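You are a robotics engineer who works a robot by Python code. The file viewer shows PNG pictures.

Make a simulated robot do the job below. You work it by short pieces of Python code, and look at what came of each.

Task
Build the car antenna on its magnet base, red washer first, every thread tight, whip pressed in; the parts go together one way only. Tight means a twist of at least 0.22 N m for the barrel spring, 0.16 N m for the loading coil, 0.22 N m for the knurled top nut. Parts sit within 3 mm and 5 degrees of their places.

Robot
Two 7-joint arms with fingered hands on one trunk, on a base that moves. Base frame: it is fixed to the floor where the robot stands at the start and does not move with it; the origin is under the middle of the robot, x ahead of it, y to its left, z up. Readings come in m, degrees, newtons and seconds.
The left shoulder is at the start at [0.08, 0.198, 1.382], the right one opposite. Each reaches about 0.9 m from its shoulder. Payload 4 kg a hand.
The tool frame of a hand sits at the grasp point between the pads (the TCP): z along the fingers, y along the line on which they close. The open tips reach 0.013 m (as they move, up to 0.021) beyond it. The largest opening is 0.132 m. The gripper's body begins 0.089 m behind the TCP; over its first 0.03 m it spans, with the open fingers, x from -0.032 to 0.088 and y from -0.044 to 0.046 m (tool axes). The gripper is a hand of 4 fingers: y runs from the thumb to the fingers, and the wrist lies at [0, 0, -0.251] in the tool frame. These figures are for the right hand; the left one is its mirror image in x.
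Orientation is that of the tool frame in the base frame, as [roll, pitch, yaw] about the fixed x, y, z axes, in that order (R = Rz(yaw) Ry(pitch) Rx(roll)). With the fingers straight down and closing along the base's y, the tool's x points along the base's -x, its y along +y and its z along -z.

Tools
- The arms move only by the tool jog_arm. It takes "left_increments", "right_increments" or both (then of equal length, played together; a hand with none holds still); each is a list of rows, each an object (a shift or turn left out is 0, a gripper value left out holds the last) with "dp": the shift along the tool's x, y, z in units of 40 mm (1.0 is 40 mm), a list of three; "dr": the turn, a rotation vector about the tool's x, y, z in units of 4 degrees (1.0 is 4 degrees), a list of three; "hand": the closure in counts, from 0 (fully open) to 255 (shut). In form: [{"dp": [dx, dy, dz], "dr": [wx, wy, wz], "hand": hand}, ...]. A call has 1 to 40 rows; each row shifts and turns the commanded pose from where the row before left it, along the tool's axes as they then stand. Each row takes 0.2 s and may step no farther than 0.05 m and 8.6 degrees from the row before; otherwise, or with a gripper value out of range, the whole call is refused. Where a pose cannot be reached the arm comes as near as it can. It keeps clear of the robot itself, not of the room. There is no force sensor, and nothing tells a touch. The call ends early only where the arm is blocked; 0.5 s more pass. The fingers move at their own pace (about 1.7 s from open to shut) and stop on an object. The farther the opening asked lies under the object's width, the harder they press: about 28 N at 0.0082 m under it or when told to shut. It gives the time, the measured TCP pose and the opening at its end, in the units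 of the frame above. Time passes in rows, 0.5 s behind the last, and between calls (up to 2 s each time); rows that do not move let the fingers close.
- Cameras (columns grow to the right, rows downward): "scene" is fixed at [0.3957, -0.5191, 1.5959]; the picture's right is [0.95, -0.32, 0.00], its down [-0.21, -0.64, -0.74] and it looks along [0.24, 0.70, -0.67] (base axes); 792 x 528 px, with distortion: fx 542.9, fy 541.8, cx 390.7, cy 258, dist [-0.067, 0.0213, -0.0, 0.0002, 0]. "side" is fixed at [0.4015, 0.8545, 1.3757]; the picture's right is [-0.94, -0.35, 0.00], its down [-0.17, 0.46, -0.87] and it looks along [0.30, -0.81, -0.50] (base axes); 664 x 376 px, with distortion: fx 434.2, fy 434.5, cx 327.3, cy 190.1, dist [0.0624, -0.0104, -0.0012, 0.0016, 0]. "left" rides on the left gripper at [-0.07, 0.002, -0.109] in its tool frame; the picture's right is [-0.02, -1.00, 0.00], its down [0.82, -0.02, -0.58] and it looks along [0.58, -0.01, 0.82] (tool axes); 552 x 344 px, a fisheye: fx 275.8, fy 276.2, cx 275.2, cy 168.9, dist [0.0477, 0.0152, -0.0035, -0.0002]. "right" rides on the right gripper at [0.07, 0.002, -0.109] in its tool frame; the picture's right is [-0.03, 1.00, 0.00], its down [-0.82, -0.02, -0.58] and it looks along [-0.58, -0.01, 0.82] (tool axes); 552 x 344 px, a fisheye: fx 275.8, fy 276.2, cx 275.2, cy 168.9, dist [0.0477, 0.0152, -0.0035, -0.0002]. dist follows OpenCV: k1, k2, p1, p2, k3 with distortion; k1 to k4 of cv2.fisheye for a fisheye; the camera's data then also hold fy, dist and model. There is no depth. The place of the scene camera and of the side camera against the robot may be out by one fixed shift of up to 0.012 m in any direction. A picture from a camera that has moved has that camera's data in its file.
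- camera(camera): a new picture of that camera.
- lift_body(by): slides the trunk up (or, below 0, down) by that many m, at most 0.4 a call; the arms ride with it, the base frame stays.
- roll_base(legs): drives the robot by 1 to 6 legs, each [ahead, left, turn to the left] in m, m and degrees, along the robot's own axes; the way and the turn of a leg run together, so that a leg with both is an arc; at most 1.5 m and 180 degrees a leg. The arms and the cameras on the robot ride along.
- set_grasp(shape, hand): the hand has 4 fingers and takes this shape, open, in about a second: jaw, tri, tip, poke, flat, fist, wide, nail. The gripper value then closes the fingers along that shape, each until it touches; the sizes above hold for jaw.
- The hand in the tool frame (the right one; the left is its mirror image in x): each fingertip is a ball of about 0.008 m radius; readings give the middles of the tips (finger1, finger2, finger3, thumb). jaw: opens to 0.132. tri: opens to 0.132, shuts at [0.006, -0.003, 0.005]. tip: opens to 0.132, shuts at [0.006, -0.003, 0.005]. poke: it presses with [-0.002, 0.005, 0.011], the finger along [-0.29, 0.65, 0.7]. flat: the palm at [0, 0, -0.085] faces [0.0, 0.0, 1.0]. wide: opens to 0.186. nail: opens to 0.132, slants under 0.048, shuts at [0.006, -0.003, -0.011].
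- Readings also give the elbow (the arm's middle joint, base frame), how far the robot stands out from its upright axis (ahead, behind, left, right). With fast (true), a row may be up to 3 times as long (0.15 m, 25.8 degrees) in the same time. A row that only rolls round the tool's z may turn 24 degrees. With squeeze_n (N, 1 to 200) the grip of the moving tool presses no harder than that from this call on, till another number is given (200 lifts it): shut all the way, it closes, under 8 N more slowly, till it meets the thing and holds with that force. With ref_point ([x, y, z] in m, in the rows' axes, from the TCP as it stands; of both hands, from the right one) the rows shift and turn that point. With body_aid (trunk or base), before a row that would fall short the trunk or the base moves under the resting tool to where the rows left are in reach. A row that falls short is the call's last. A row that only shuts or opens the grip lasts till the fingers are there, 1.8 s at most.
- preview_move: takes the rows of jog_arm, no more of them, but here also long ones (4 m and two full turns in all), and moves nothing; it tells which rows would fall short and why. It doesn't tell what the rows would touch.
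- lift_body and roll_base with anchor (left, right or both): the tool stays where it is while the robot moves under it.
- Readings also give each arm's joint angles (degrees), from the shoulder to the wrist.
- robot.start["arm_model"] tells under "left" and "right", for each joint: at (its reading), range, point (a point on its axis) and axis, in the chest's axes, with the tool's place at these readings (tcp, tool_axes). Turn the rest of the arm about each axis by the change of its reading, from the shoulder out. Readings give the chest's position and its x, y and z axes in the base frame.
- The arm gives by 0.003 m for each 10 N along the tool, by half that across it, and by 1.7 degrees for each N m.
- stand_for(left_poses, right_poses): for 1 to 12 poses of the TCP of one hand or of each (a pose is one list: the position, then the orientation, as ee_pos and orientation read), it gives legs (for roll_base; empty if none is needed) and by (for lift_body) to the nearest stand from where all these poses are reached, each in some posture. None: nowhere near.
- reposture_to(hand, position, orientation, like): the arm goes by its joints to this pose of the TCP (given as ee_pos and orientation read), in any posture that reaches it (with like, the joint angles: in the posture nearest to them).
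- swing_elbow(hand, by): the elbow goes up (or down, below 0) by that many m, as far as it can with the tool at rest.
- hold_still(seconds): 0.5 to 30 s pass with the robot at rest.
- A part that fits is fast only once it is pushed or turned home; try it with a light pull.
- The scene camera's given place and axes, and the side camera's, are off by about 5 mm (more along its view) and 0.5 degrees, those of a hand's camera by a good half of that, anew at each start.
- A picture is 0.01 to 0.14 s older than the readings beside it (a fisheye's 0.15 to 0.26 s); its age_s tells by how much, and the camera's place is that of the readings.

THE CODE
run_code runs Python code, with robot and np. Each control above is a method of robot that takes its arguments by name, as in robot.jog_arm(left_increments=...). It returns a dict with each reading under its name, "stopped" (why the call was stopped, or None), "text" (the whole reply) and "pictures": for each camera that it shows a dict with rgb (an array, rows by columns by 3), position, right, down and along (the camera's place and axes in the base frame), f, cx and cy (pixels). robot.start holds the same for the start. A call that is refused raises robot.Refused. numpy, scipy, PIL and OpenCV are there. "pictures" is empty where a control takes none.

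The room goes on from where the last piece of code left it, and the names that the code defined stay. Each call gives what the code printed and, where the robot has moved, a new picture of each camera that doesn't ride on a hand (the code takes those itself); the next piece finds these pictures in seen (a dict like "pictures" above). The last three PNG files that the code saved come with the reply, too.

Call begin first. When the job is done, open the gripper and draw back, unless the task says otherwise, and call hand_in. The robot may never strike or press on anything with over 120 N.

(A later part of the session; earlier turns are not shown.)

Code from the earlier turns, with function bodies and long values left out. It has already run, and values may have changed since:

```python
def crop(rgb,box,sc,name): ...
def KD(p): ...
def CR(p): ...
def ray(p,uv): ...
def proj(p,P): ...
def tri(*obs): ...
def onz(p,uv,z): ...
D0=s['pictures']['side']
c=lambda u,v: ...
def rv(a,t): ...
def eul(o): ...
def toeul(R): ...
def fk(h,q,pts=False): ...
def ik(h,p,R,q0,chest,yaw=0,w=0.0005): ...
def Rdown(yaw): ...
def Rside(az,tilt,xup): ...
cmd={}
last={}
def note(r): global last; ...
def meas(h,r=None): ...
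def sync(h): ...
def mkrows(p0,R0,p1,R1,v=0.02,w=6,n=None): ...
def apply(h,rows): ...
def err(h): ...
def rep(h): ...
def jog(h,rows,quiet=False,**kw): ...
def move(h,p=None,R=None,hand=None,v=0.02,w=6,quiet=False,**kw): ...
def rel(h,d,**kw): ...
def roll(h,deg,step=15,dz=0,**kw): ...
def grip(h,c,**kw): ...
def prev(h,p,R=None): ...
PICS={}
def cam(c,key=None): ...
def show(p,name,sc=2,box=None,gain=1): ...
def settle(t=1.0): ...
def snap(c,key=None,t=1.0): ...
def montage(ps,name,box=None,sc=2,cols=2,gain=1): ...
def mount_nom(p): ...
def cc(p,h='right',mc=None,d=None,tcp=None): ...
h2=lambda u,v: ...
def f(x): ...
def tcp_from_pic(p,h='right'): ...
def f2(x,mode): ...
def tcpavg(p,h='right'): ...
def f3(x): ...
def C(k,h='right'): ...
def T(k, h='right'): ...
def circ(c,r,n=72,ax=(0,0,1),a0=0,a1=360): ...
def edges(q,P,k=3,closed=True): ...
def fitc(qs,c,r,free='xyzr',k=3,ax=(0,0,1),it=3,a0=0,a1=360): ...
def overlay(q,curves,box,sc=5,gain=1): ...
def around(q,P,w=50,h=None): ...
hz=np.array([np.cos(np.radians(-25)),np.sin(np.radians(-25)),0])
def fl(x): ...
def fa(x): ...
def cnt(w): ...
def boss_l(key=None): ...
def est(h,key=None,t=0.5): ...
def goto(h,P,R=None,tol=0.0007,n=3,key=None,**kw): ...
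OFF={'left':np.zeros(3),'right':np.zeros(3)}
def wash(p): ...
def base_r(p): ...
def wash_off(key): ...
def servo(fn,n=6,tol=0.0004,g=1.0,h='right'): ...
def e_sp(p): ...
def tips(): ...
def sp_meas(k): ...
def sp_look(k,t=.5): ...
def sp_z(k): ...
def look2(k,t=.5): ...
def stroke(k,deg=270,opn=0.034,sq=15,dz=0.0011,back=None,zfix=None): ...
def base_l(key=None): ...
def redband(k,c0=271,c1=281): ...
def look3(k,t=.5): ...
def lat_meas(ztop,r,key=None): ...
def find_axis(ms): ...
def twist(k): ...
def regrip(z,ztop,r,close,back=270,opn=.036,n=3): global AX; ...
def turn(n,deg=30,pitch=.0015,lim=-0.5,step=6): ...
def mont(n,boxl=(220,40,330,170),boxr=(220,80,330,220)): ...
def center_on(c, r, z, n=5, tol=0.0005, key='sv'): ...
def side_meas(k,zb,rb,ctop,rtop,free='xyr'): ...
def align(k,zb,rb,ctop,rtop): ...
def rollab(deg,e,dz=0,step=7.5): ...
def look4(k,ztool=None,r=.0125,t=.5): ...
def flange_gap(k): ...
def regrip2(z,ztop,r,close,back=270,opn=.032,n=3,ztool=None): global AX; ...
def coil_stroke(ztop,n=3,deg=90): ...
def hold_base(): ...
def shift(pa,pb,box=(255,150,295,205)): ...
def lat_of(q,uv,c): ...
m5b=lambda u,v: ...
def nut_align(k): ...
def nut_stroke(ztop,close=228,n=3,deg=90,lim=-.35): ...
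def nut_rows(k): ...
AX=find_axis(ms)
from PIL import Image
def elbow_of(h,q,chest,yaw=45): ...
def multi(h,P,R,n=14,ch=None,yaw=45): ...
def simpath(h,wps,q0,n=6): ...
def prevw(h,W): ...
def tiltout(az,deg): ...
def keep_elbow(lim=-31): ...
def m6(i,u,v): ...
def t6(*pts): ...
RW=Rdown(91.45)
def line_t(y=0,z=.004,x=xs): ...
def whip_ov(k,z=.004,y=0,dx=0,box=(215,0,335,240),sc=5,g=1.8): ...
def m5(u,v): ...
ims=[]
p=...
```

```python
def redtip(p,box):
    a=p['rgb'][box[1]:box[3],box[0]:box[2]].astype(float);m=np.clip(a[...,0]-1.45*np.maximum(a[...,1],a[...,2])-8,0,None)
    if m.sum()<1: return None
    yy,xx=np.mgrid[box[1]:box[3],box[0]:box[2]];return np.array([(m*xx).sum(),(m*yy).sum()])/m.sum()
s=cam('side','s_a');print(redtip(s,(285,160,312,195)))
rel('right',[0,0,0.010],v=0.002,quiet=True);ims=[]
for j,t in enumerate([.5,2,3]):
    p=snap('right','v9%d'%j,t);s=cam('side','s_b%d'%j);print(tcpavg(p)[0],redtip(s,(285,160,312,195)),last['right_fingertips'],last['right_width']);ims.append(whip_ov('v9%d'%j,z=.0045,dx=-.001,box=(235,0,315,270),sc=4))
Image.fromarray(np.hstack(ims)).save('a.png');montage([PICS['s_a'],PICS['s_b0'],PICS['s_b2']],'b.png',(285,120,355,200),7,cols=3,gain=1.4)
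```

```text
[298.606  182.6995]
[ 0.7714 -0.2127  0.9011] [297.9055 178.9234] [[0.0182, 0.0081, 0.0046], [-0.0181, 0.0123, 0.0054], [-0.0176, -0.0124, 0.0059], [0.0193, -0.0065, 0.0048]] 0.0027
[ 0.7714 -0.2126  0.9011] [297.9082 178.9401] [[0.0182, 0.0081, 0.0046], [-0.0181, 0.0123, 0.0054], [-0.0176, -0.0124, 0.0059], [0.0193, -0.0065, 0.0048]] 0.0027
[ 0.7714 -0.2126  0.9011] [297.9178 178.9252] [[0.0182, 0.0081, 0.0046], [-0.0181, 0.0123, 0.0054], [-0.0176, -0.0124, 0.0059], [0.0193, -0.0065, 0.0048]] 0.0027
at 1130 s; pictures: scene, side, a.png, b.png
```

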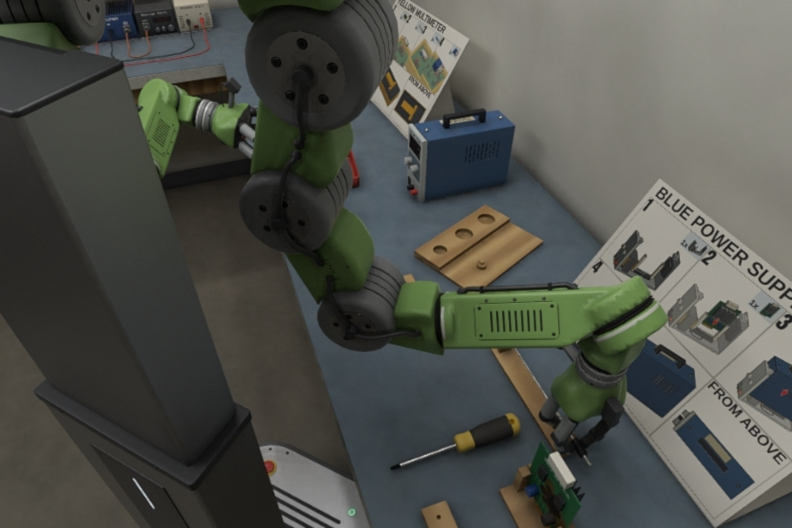

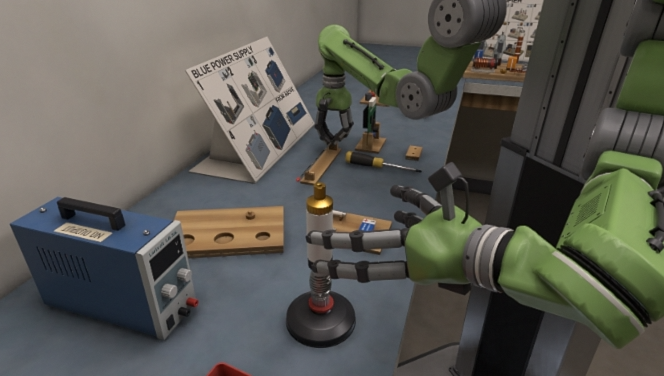

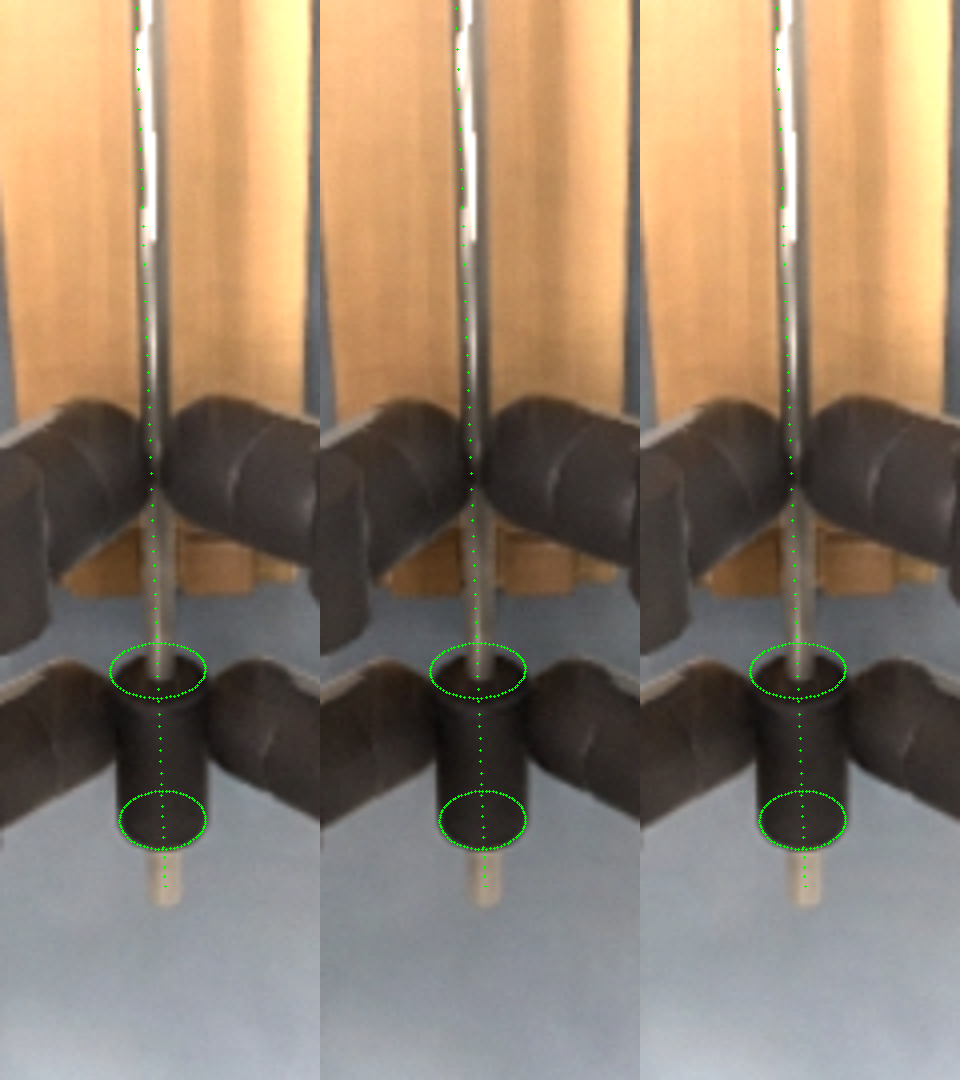

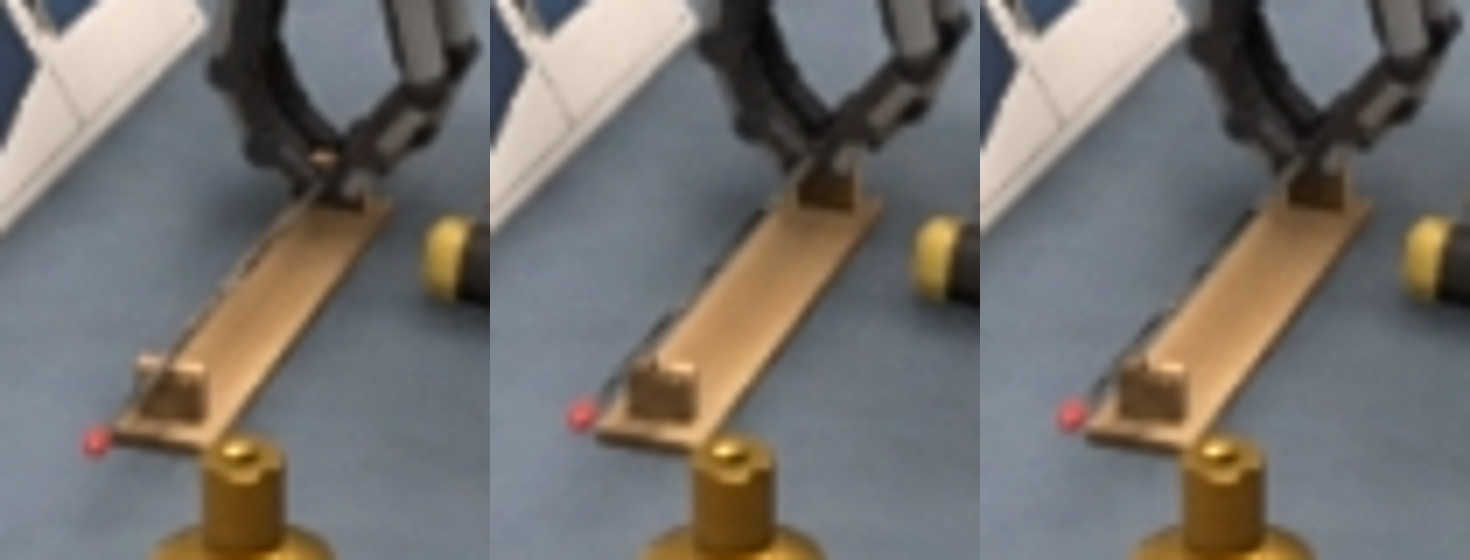

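```python
ims=[]
for j,(P,R) in enumerate([([0.771,-0.205,0.935],Rside(91.45,87,1)),([0.771,-0.09,0.95],Rside(91,80,1)),([0.77,0.03,0.97],Rside(90,65,1)),([0.77,0.10,0.99],Rside(90,50,1))]):
    move('right',P,R,v=0.008,w=2);p=snap('right','c%d'%j,.5);ims.append(whip_ov('c%d'%j,z=.0045,dx=-.001,box=(235,0,315,270),sc=4));print(last['right_fingertips'])
    if abs(last['right_fingertips'][1][1]-.0123)>.003: break
Image.fromarray(np.hstack(ims)).save('a.png')
```

```text
right pos [ 0.7703 -0.2049  0.9333] ori [-179.9, -3.0, 91.5] err mm [-0.7  0.1 -1.7] deg [ 0.1  -0.   -0.05] w 0.0027 q [  77.  -18.   35.   94.   63. -148.   28.] t 1131.4
[[0.018, 0.0075, 0.0054], [-0.0182, 0.0133, 0.0056], [-0.0176, -0.0124, 0.0059], [0.0193, -0.0065, 0.0048]]
right pos [ 0.7703 -0.09    0.951 ] ori [-179.8, -10.0, 90.8] err mm [-0.7  0.   1. ] deg [0.17 0.   0.2 ] w 0.0021 q [  63.  -30.   46.   94.   71. -148.   46.] t 1135.3
[[0.0177, 0.0086, 0.0052], [-0.0182, 0.0133, 0.0056], [-0.0176, -0.0124, 0.0059], [0.0193, -0.0065, 0.0048]]
right pos [0.7708 0.0289 0.9705] ori [-180.0, -25.2, 90.1] err mm [ 0.8 -1.1  0.5] deg [ 0.04  0.2  -0.09] w 0.0026 q [  52.  -36.   52.   93.   82. -141.   57.] t 1139.4
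[[0.0179, 0.0074, 0.0047], [-0.0181, 0.0125, 0.0043], [-0.0176, -0.0124, 0.0059], [0.0193, -0.0065, 0.0048]]
right pos [0.7711 0.0992 0.9897] ori [179.9, -40.3, 90.0] err mm [ 1.1 -0.8 -0.3] deg [-0.1  0.3  0. ] w 0.0026 q [  49.  -37.   51.   91.   90. -131.   56.] t 1142.3
[[0.0179, 0.0074, 0.0047], [-0.0181, 0.0125, 0.0043], [-0.0176, -0.0124, 0.0059], [0.0193, -0.0065, 0.0048]]
at 1143 s; pictures: scene, side, a.png
```

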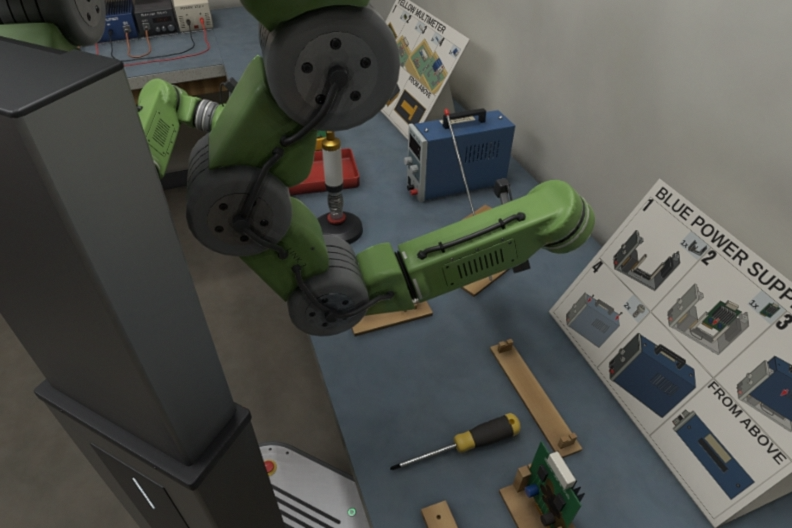

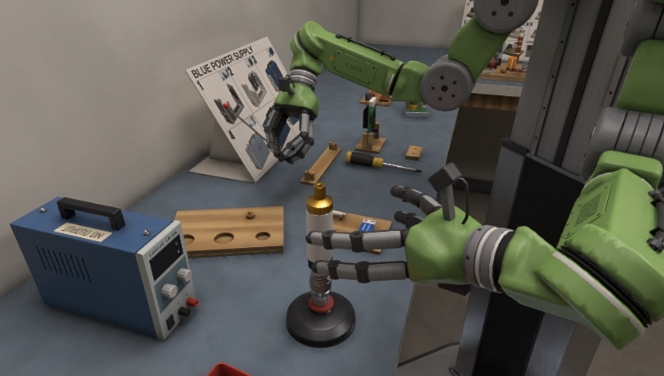

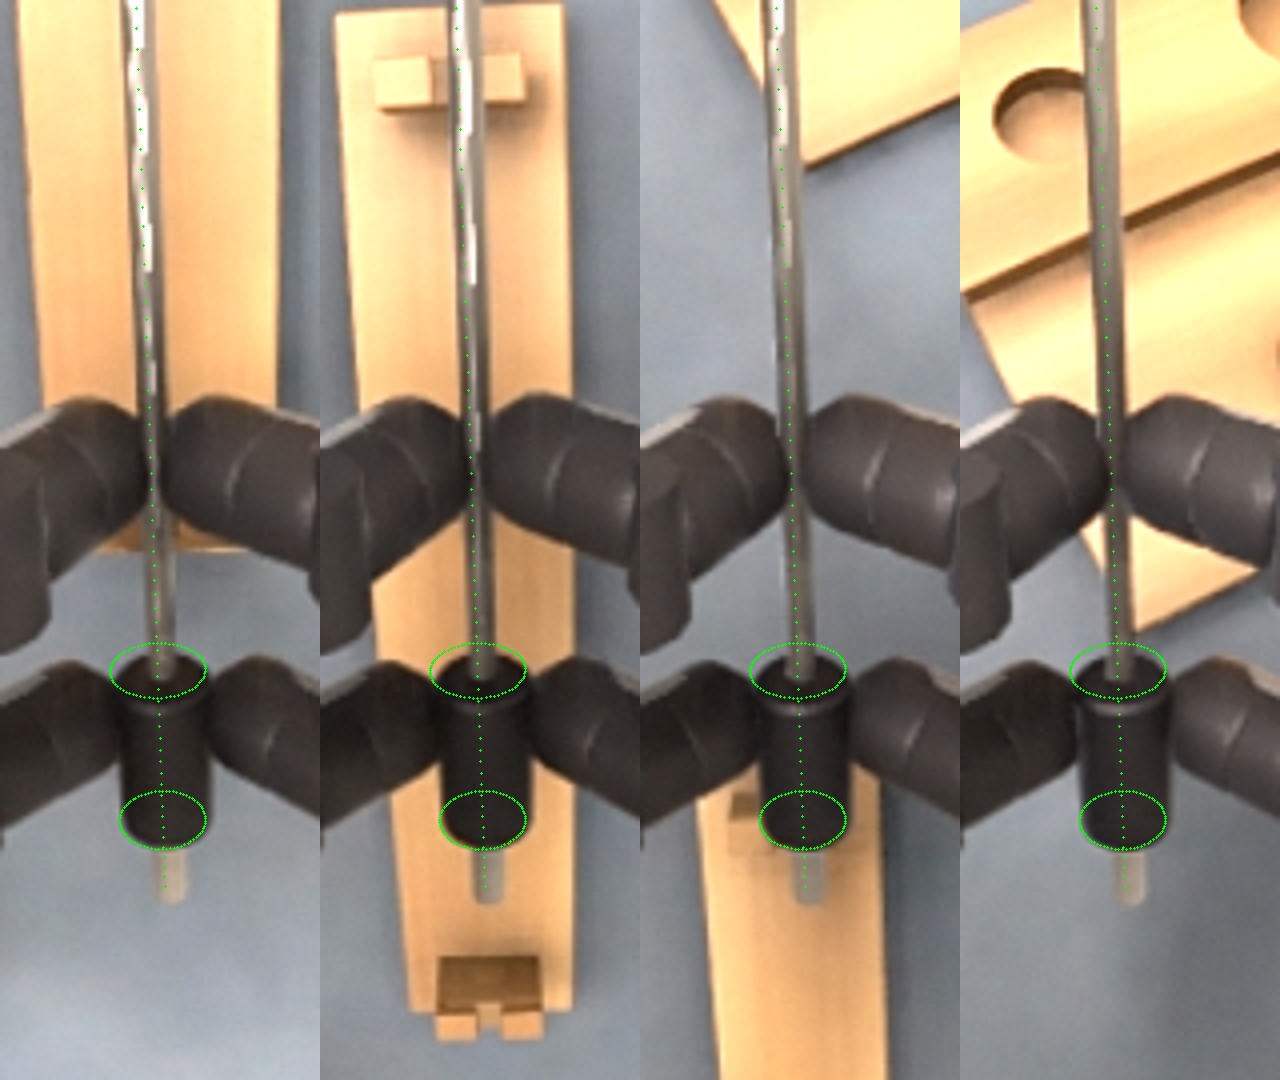

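```python
keep_elbow(-33);ims=[]
for j,(P,R) in enumerate([([0.765,0.17,1.03],Rside(90,35,1)),([0.755,0.24,1.09],Rside(92,20,1)),([0.71,0.31,1.15],Rside(96,5,1)),([0.64,0.36,1.19],Rside(100,0,1))]):
    move('right',P,R,v=0.008,w=2);keep_elbow(-33);p=snap('right','d%d'%j,.5);ims.append(whip_ov('d%d'%j,z=.0045,dx=-.001,box=(235,0,315,270),sc=4));print(last['right_fingertips'])
    if abs(last['right_fingertips'][1][1]-.0123)>.003: break
Image.fromarray(np.hstack(ims)).save('a.png');show(p,'b.png',2)
```

```text
swing None [48.6, -32.3, 44.7, 98.2, 94.9, -137.7, 63.3] [0.2946, 0.0378, 1.4058]
right pos [0.7639 0.1692 1.0301] ori [-179.7, -55.0, 89.9] err mm [-1.1 -0.8  0.1] deg [0.22 0.   0.06] w 0.0041 q [  43.  -33.   43.   98.   99. -123.   59.] t 1146.3
[[0.0179, 0.0074, 0.0047], [-0.0185, 0.0135, 0.0047], [-0.0176, -0.0124, 0.0059], [0.0196, -0.0072, 0.0038]]
right pos [0.7552 0.2406 1.0902] ori [179.2, -70.2, 92.6] err mm [0.2 0.6 0.2] deg [-0.24  0.2  -0.2 ] w 0.0028 q [  35.  -32.   41.   99.  103. -107.   54.] t 1149.8
[[0.0179, 0.0074, 0.0047], [-0.0185, 0.0135, 0.0047], [-0.0176, -0.0124, 0.0059], [0.0194, -0.007, 0.0055]]
right pos [0.711  0.3088 1.1485] ori [179.6, -84.9, 96.5] err mm [ 1.  -1.2 -1.5] deg [ 0.1  -0.1  -0.04] w 0.0028 q [ 22. -32.  39. 100. 106. -90.  45.] t 1153.3
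[[0.0179, 0.0074, 0.0047], [-0.0185, 0.0135, 0.0047], [-0.0176, -0.0124, 0.0059], [0.0185, -0.0076, 0.0042]]
right pos [0.6414 0.3588 1.1885] ori [-148.2, -89.8, 68.1] err mm [ 1.4 -1.2 -1.5] deg [-0.1  -0.17  0.11] w 0.0001 q [  6. -36.  40. 105. 100. -74.  42.] t 1156.6
STOPPED stopped (left hand): the arm was blocked (arm near the robot's body); the commanded pose is now the measured one
swing stopped (left hand): the arm was blocked (arm near the robot's body); the commanded pose is now the measured one [6.1, -32.6, 34.9, 110.1, 98.9, -74.7, 46.3] [0.2954, 0.0384, 1.4137]
[[0.0177, 0.0044, 0.0059], [-0.0183, 0.0064, 0.003], [-0.0181, -0.0065, 0.0038], [0.0184, -0.0052, 0.0054]]
at 1159 s; pictures: scene, side, a.png, b.png
```

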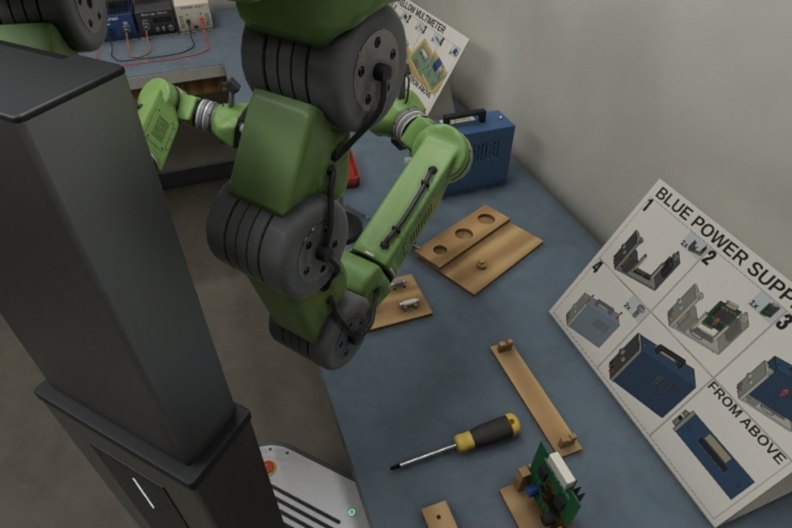

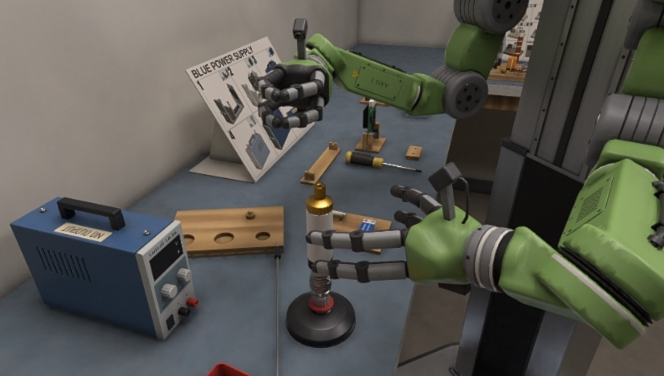

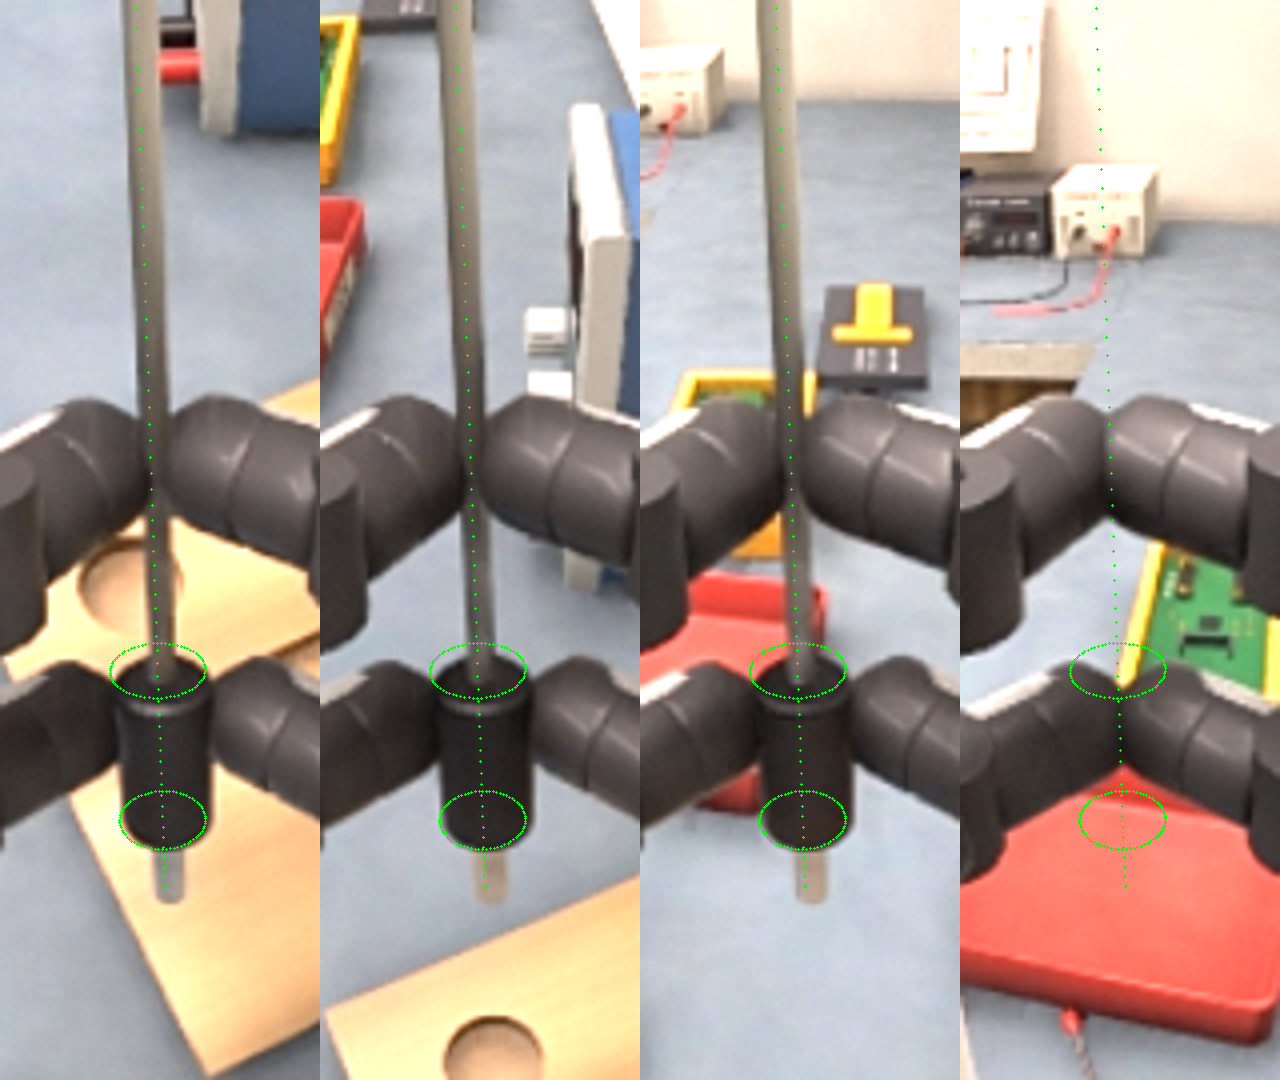

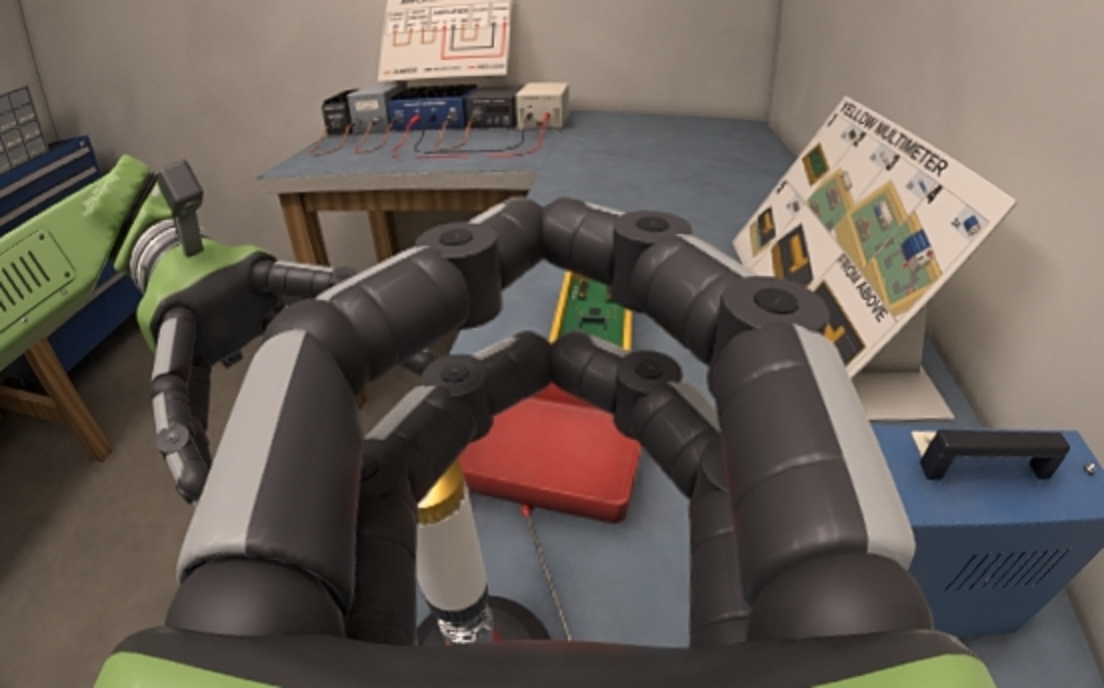

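```python
sync('left');rep('left');print(last['left_elbow'],last['chest position'])
pl=cam('left','dl');s=cam('side','s_d')
show(pl,'a.png',2)
montage([D0,s],'b.png',(150,180,400,376),3,cols=2,gain=1.3)
montage([PICS['ob2'],pl],'c.png',None,1.4,cols=2,gain=1.2)
```

```text
left pos [0.5044 0.4241 1.0763] ori [179.7, 75.1, 154.5] err mm [0. 0. 0.] deg [0. 0. 0.] w 0.132 q [  31.  -43.   70.   66.  120. -127.   45.] t 1158.5
[0.2117, 0.2291, 1.1605] [0.2955, 0.0385, 1.4137]
at 1159 s; pictures: a.png, b.png, c.png
```

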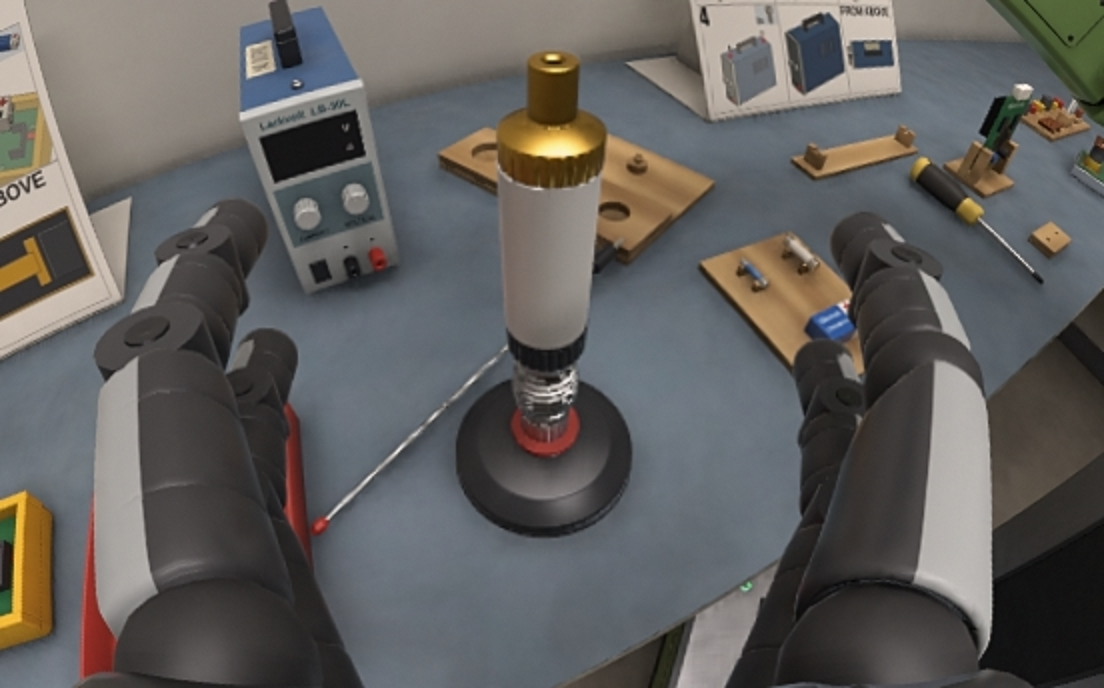

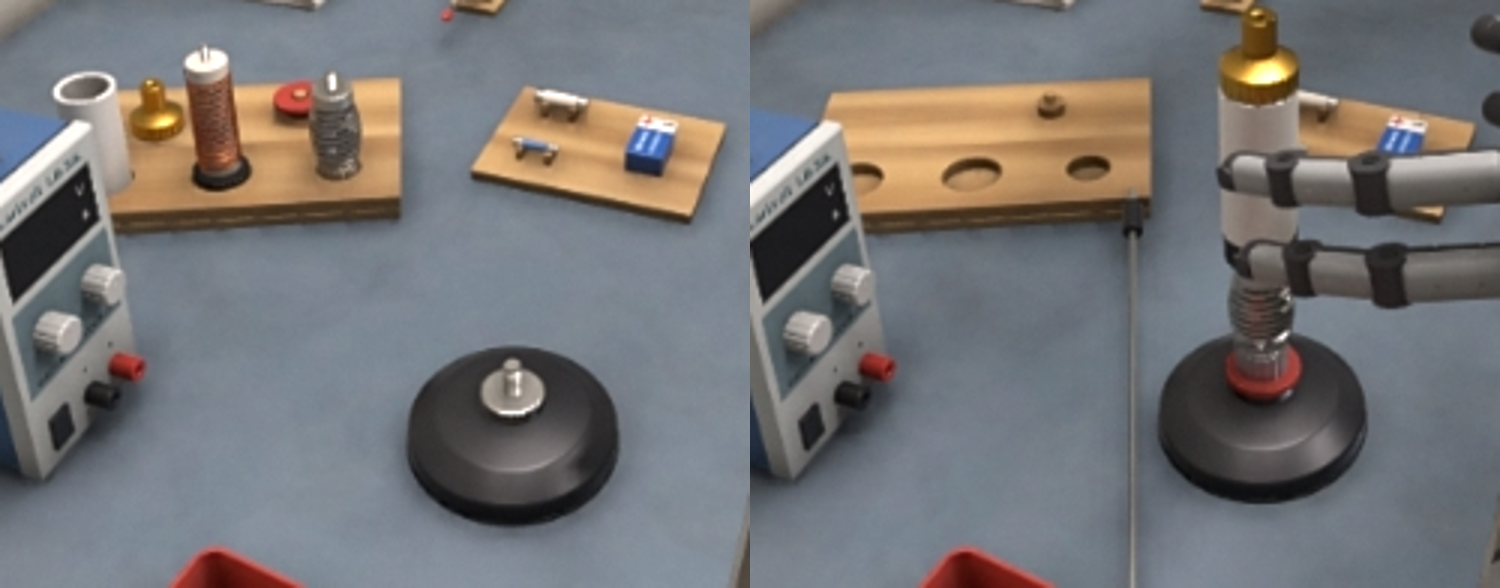

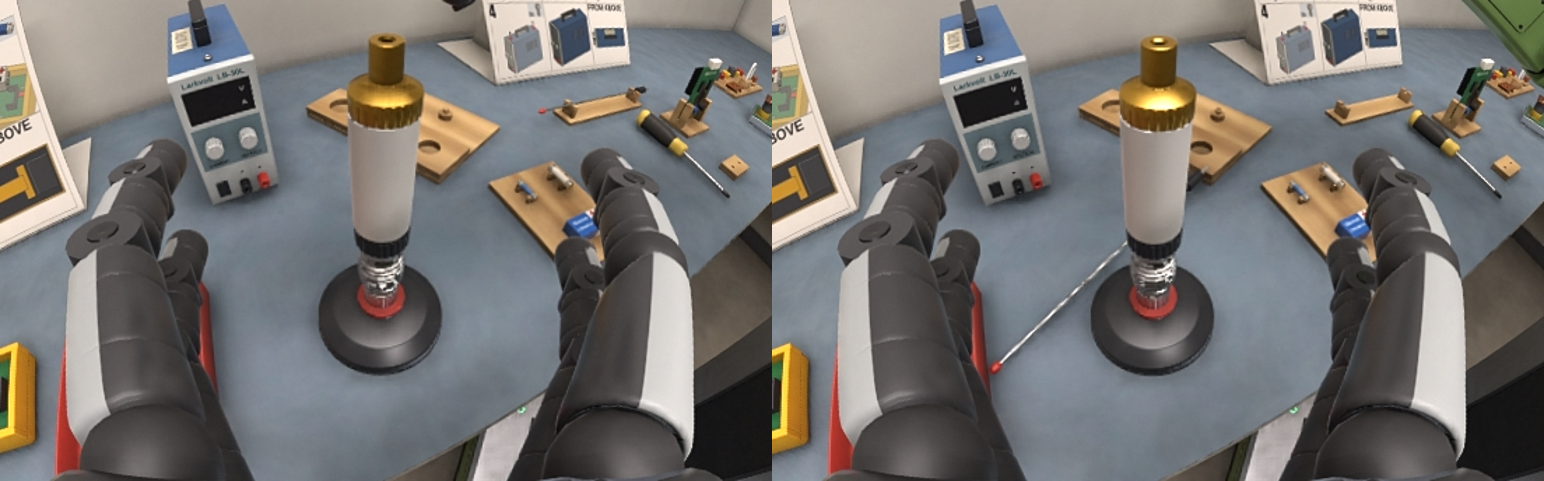

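```python
r=note(robot.swing_elbow(hand='left',by=-0.06));print(r['stopped'],last['left_joint angles'],last['chest position']);sync('left')
move('left',np.r_[AX,1.02]-0.085*hz,v=0.012)
sync('right');grip('right',cnt(.04),squeeze_n=200,quiet=True)
Xb,e=tri((C('dl','left'),h2(320,526)),(C('d3'),h2(527,511)));print('ball',Xb,e)
Xs,e=tri((C('dl','left'),h2(607,258)),(PICS['s_d'],(150+(1133-750)/3,180+218/3)));print('sleeve',Xs,e)
chest=np.array(last['chest position']);q0=np.array(last['right_joint angles'])
W=[cmd['right'],([0.70,0.32,1.12],Rside(102,20,1)),([0.70,0.30,1.02],Rside(106,55,1)),([0.68,0.29,0.96],Rdown(108))]
simpath('right',W,q0);prevw('right',W)
```

```text
None [31.0, -38.1, 61.0, 75.7, 122.8, -128.9, 51.7] [0.296, 0.0392, 1.4058]
left pos [0.497  0.4284 1.0208] ori [179.5, 75.2, 154.4] err mm [-1.   1.   0.8] deg [-0.1  -0.1   0.02] w 0.132 q [  32.  -34.   54.   69.  120. -127.   41.] t 1161.1
ball [0.5812 0.5342 0.866 ] [0.0016, 0.0016]
sleeve [0.7225 0.2648 0.8578] [0.0005, 0.0005]
   [0.7  0.32 1.12] [  18.  -22.   32.  107.   98. -105.   64.] e 0.0000 [ 0.494 -0.043  1.096]
   [0.7  0.3  1.02] [   5.  -27.   54.   88.   74. -122.   75.] e 0.0000 [ 0.515 -0.024  1.128]
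   [0.68 0.29 0.96] [ -16.  -23.   70.   58.   49. -132.   91.] e 0.0000 [0.53  0.025 1.169]
8 every row is in reach
right fingertips at the last pose, as now bent (base frame): [[0.7, 0.315, 0.956], [0.711, 0.281, 0.956], [0.658, 0.264, 0.956], [0.647, 0.299, 0.956]]
at 1162 s; pictures: scene, side
```

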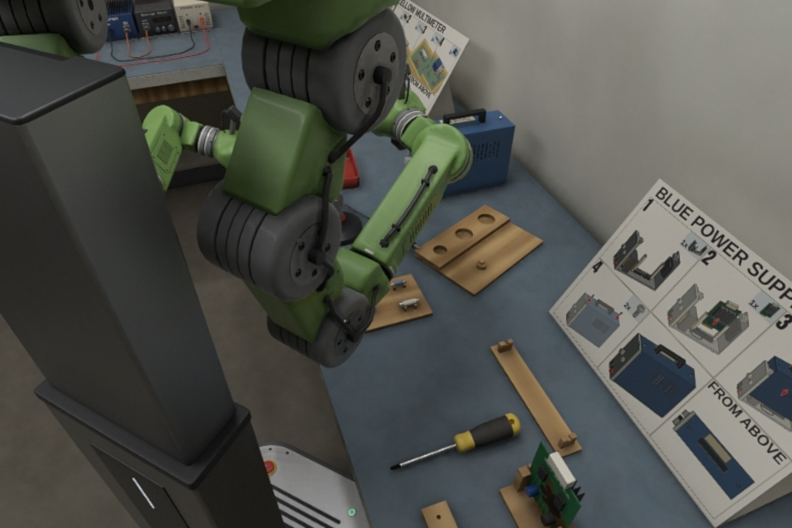

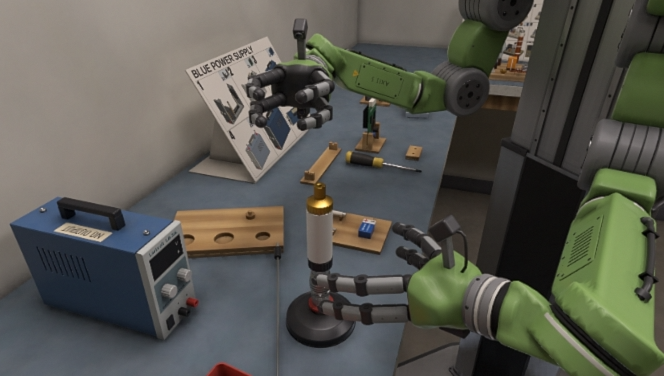

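```python
move('right',[0.71,0.32,1.12],Rside(104,20,1));move('right',[0.715,0.30,1.02],Rside(110,55,1));pa=snap('right','e0')
move('right',[0.705,0.29,0.95],Rdown(117));pb=snap('right','e1')
move('right',[0.745,0.27,0.935],Rdown(117));pc=snap('right','e2')
show(pa,'a.png',2);show(pb,'b.png',2);show(pc,'c.png',2)
```

```text
right pos [0.7084 0.3181 1.1207] ori [-179.9, -70.1, 103.6] err mm [-1.6 -1.9  0.7] deg [-0.28  0.1   0.14] w 0.0403 q [  19.  -28.   47.   94.  100. -105.   58.] t 1163.7
right pos [0.7142 0.2978 1.0214] ori [-179.9, -34.9, 109.5] err mm [-0.8 -2.2  1.4] deg [-0.19 -0.1   0.41] w 0.0403 q [   8.  -23.   52.   84.   76. -123.   70.] t 1165.5
right pos [0.7042 0.2895 0.9516] ori [179.9, 0.2, 116.7] err mm [-0.8 -0.5  1.6] deg [-0.1 -0.2  0.3] w 0.0403 q [ -13.  -13.   50.   70.   51. -136.   82.] t 1168.3
right pos [0.7447 0.2683 0.9374] ori [180.0, -0.1, 116.6] err mm [-0.3 -1.7  2.4] deg [-0.   0.1  0.4] w 0.0403 q [  -6.  -10.   47.   69.   49. -133.   73.] t 1170.4
at 1171 s; pictures: scene, side, a.png, b.png, c.png
```

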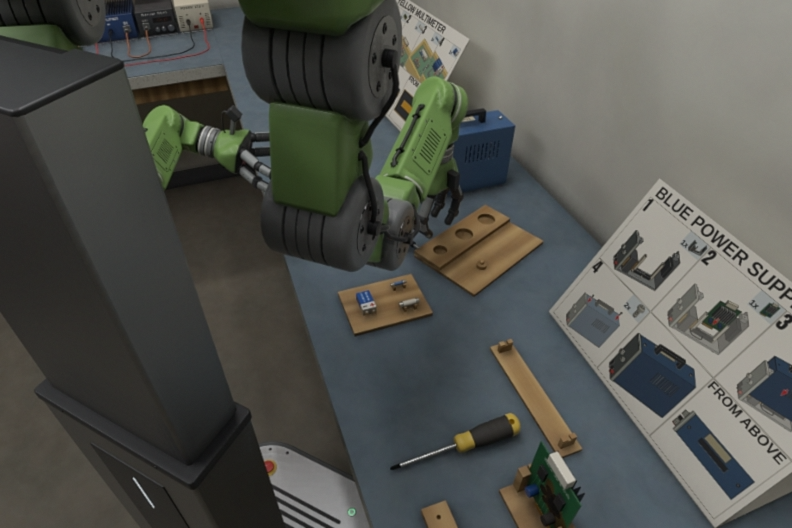

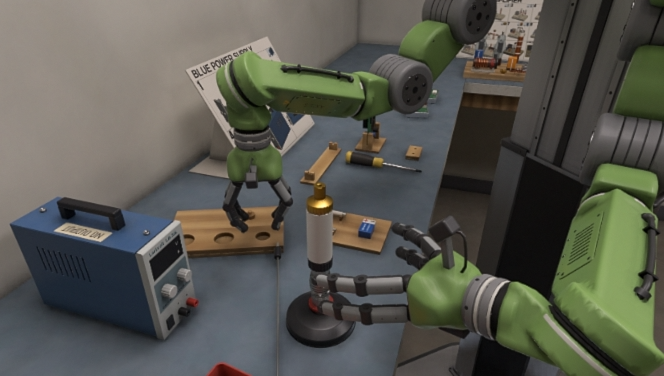

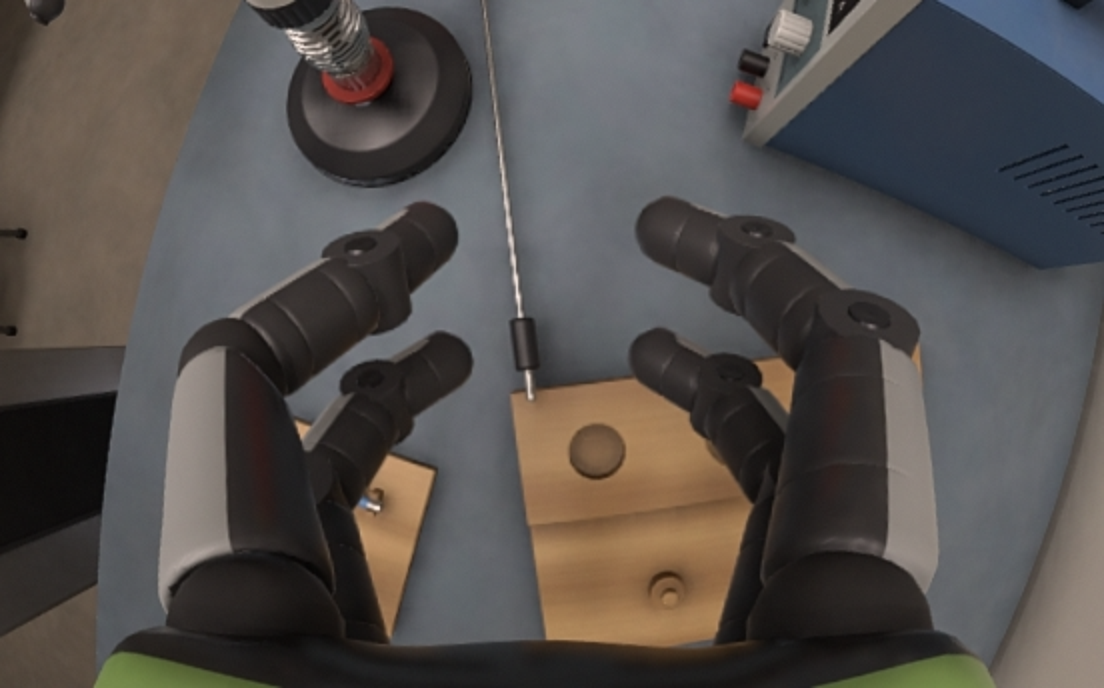

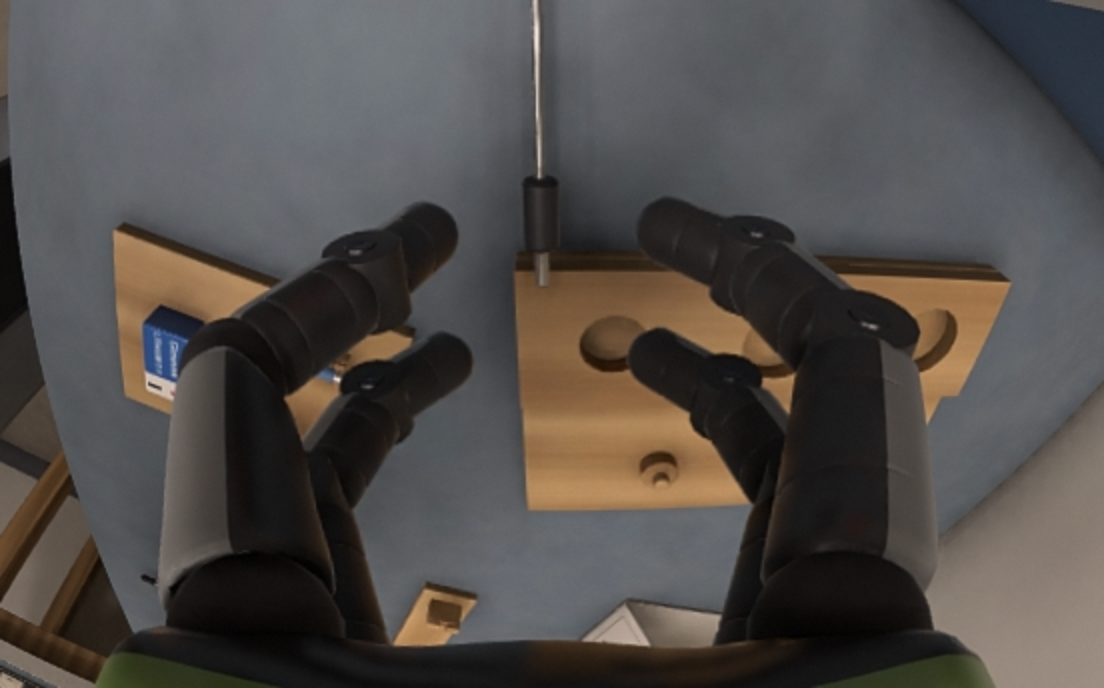

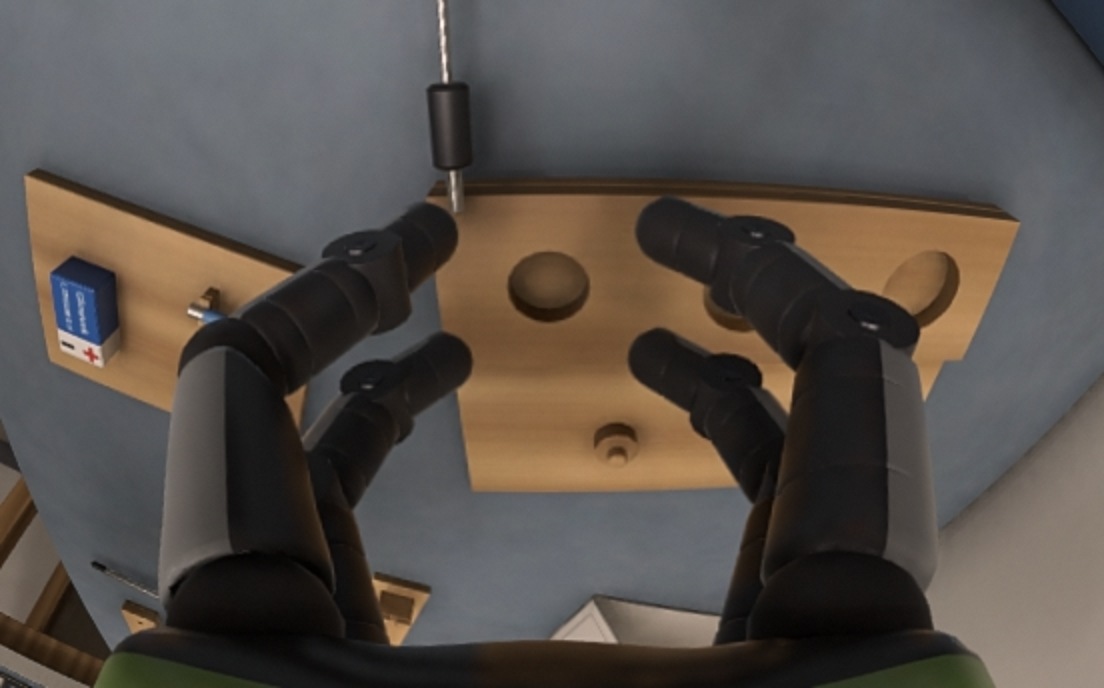

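```python
K=['e0','e1','e2']
def t3(*pts):
    X,e=tri(*[(C(K[i]),h2(*uv)) for i,uv in enumerate(pts) if uv]);return X,e
A1,e=t3((522,319),(541,180),(447,84));print('sleeve top',A1,e)
A0,e=t3((532,400),(543,284),(458,209));print('plug end',A0,e)
print('rack corner',t3((511,393),(515,271),None))
d=Xb-A0;print(np.linalg.norm(d),np.degrees(np.arctan2(d[1],d[0])),np.degrees(np.arcsin(d[2]/np.linalg.norm(d))))
Xb2=onz(C('dl','left'),h2(320,526),0.863);print(Xb2,onz(C('d3'),h2(527,511),.863))
d=(Xb2-A0);d/=np.linalg.norm(d);print(np.degrees(np.arctan2(d[1],d[0])),np.degrees(np.arcsin(d[2])))
ims=[overlay(C(k),[A0+np.outer(np.linspace(0,.3,100),d),circ(A0+d*.015,.006,ax=d),circ(A0+d*.0405,.006,ax=d)],np.array(b),5,1.6) for k,b in zip(K,[(220,0,290,210),(235,0,305,210),(190,0,260,210)])]
Image.fromarray(np.hstack(ims)).save('a.png')
```

```text
sleeve top [0.6987 0.2959 0.8797] [0.0003, 0.0001, 0.0004]
plug end [0.7162 0.2598 0.8807] [0.0005, 0.0001, 0.0005]
rack corner (array([0.7047, 0.2595, 0.8792]), [0.0, 0.0])
0.3061615250922067 116.19130013188 -2.757131727786339
[0.5815 0.5335 0.863 ] [0.5812 0.538  0.863 ]
116.18926176240497 -3.324748906139038
at 1171 s; pictures: a.png
```

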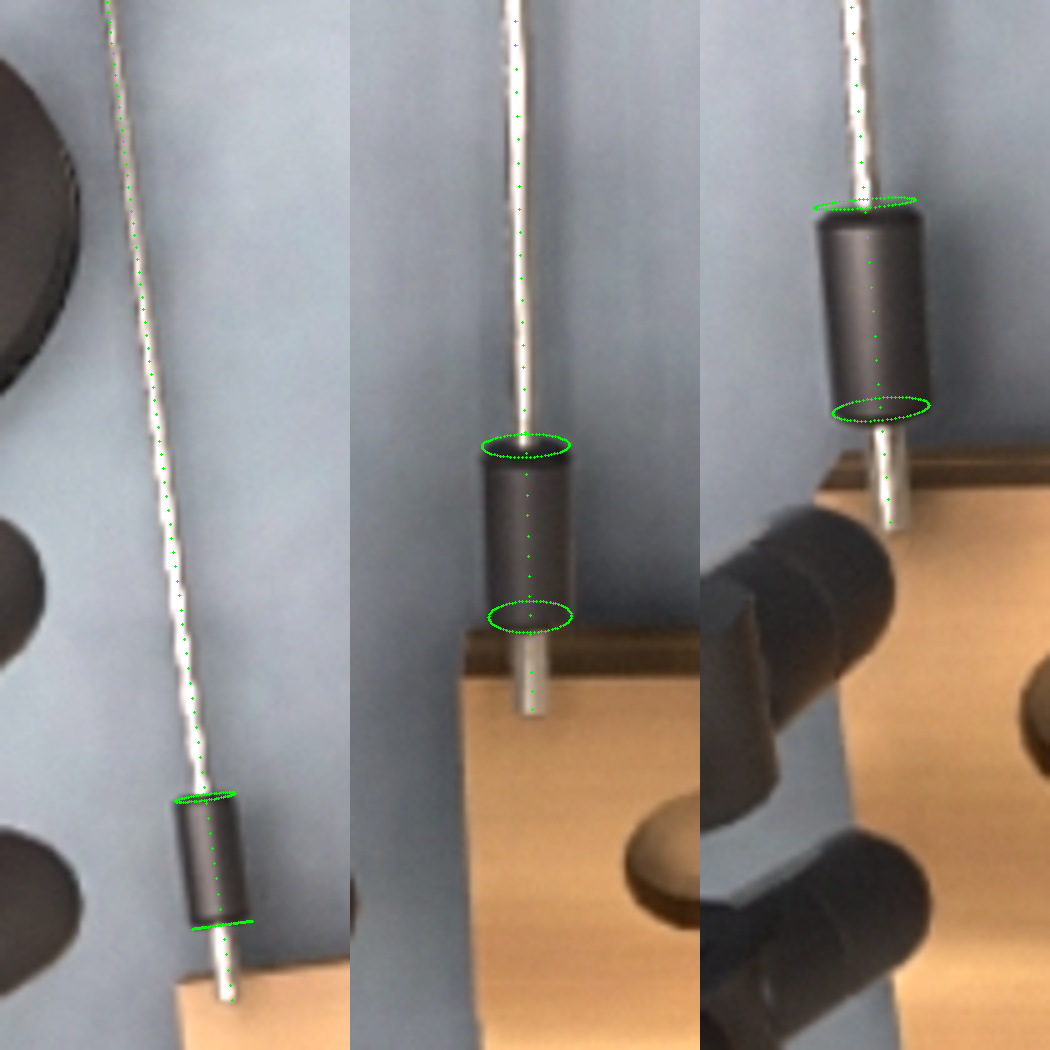

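```python
RW=Rside(116.2,93.3,1);print(RW[:,0],d)
A0[2]=0.8812
PW=A0+d*.046-RW[:,2]*.005
grip('right',cnt(.022),quiet=True)
OFF['right']=np.array([0,0.001,-0.001])
move('right',PW+[0,0,.04],RW,v=.012,quiet=True)
p=goto('right',PW+[0,0,.018],RW,key='e3',v=.008,n=1)
p=goto('right',PW,RW,key='e4',v=.005)
def whip_ov(k,z=.005,y=0,dx=0,box=(235,0,315,270),sc=4,g=1.8):
    return overlay(T(k),[line_t(y,z,np.linspace(-.046,.07,50)+dx),circ(np.array([-.006+dx,y,z]),.006,ax=(1,0,0)),circ(np.array([-.0315+dx,y,z]),.006,ax=(1,0,0))],np.array(box),sc,g)
Image.fromarray(np.hstack([whip_ov('e3',z=.023,dx=.001),whip_ov('e4')])).save('a.png');show(p,'b.png',2)
```

```text
[-0.4408  0.8958 -0.0576] [-0.4406  0.8958 -0.058 ]
right at [0.6962 0.3012 0.9012] err [ 0.4 -0.1 -0.3] off [-0.4  1.1 -0.7] tries 0 tilt [ 0.03 -0.23 -0.12] q [ -16.   -8.   43.   65.   42. -126.   79.]
right at [0.6953 0.301  0.8837] err [-0.5 -0.2  0.1] off [-0.7  0.5 -1.5] tries 1 tilt [ 0.01 -0.21 -0.1 ] q [ -16.   -7.   40.   64.   39. -122.   77.]
at 1179 s; pictures: scene, side, a.png, b.png
```

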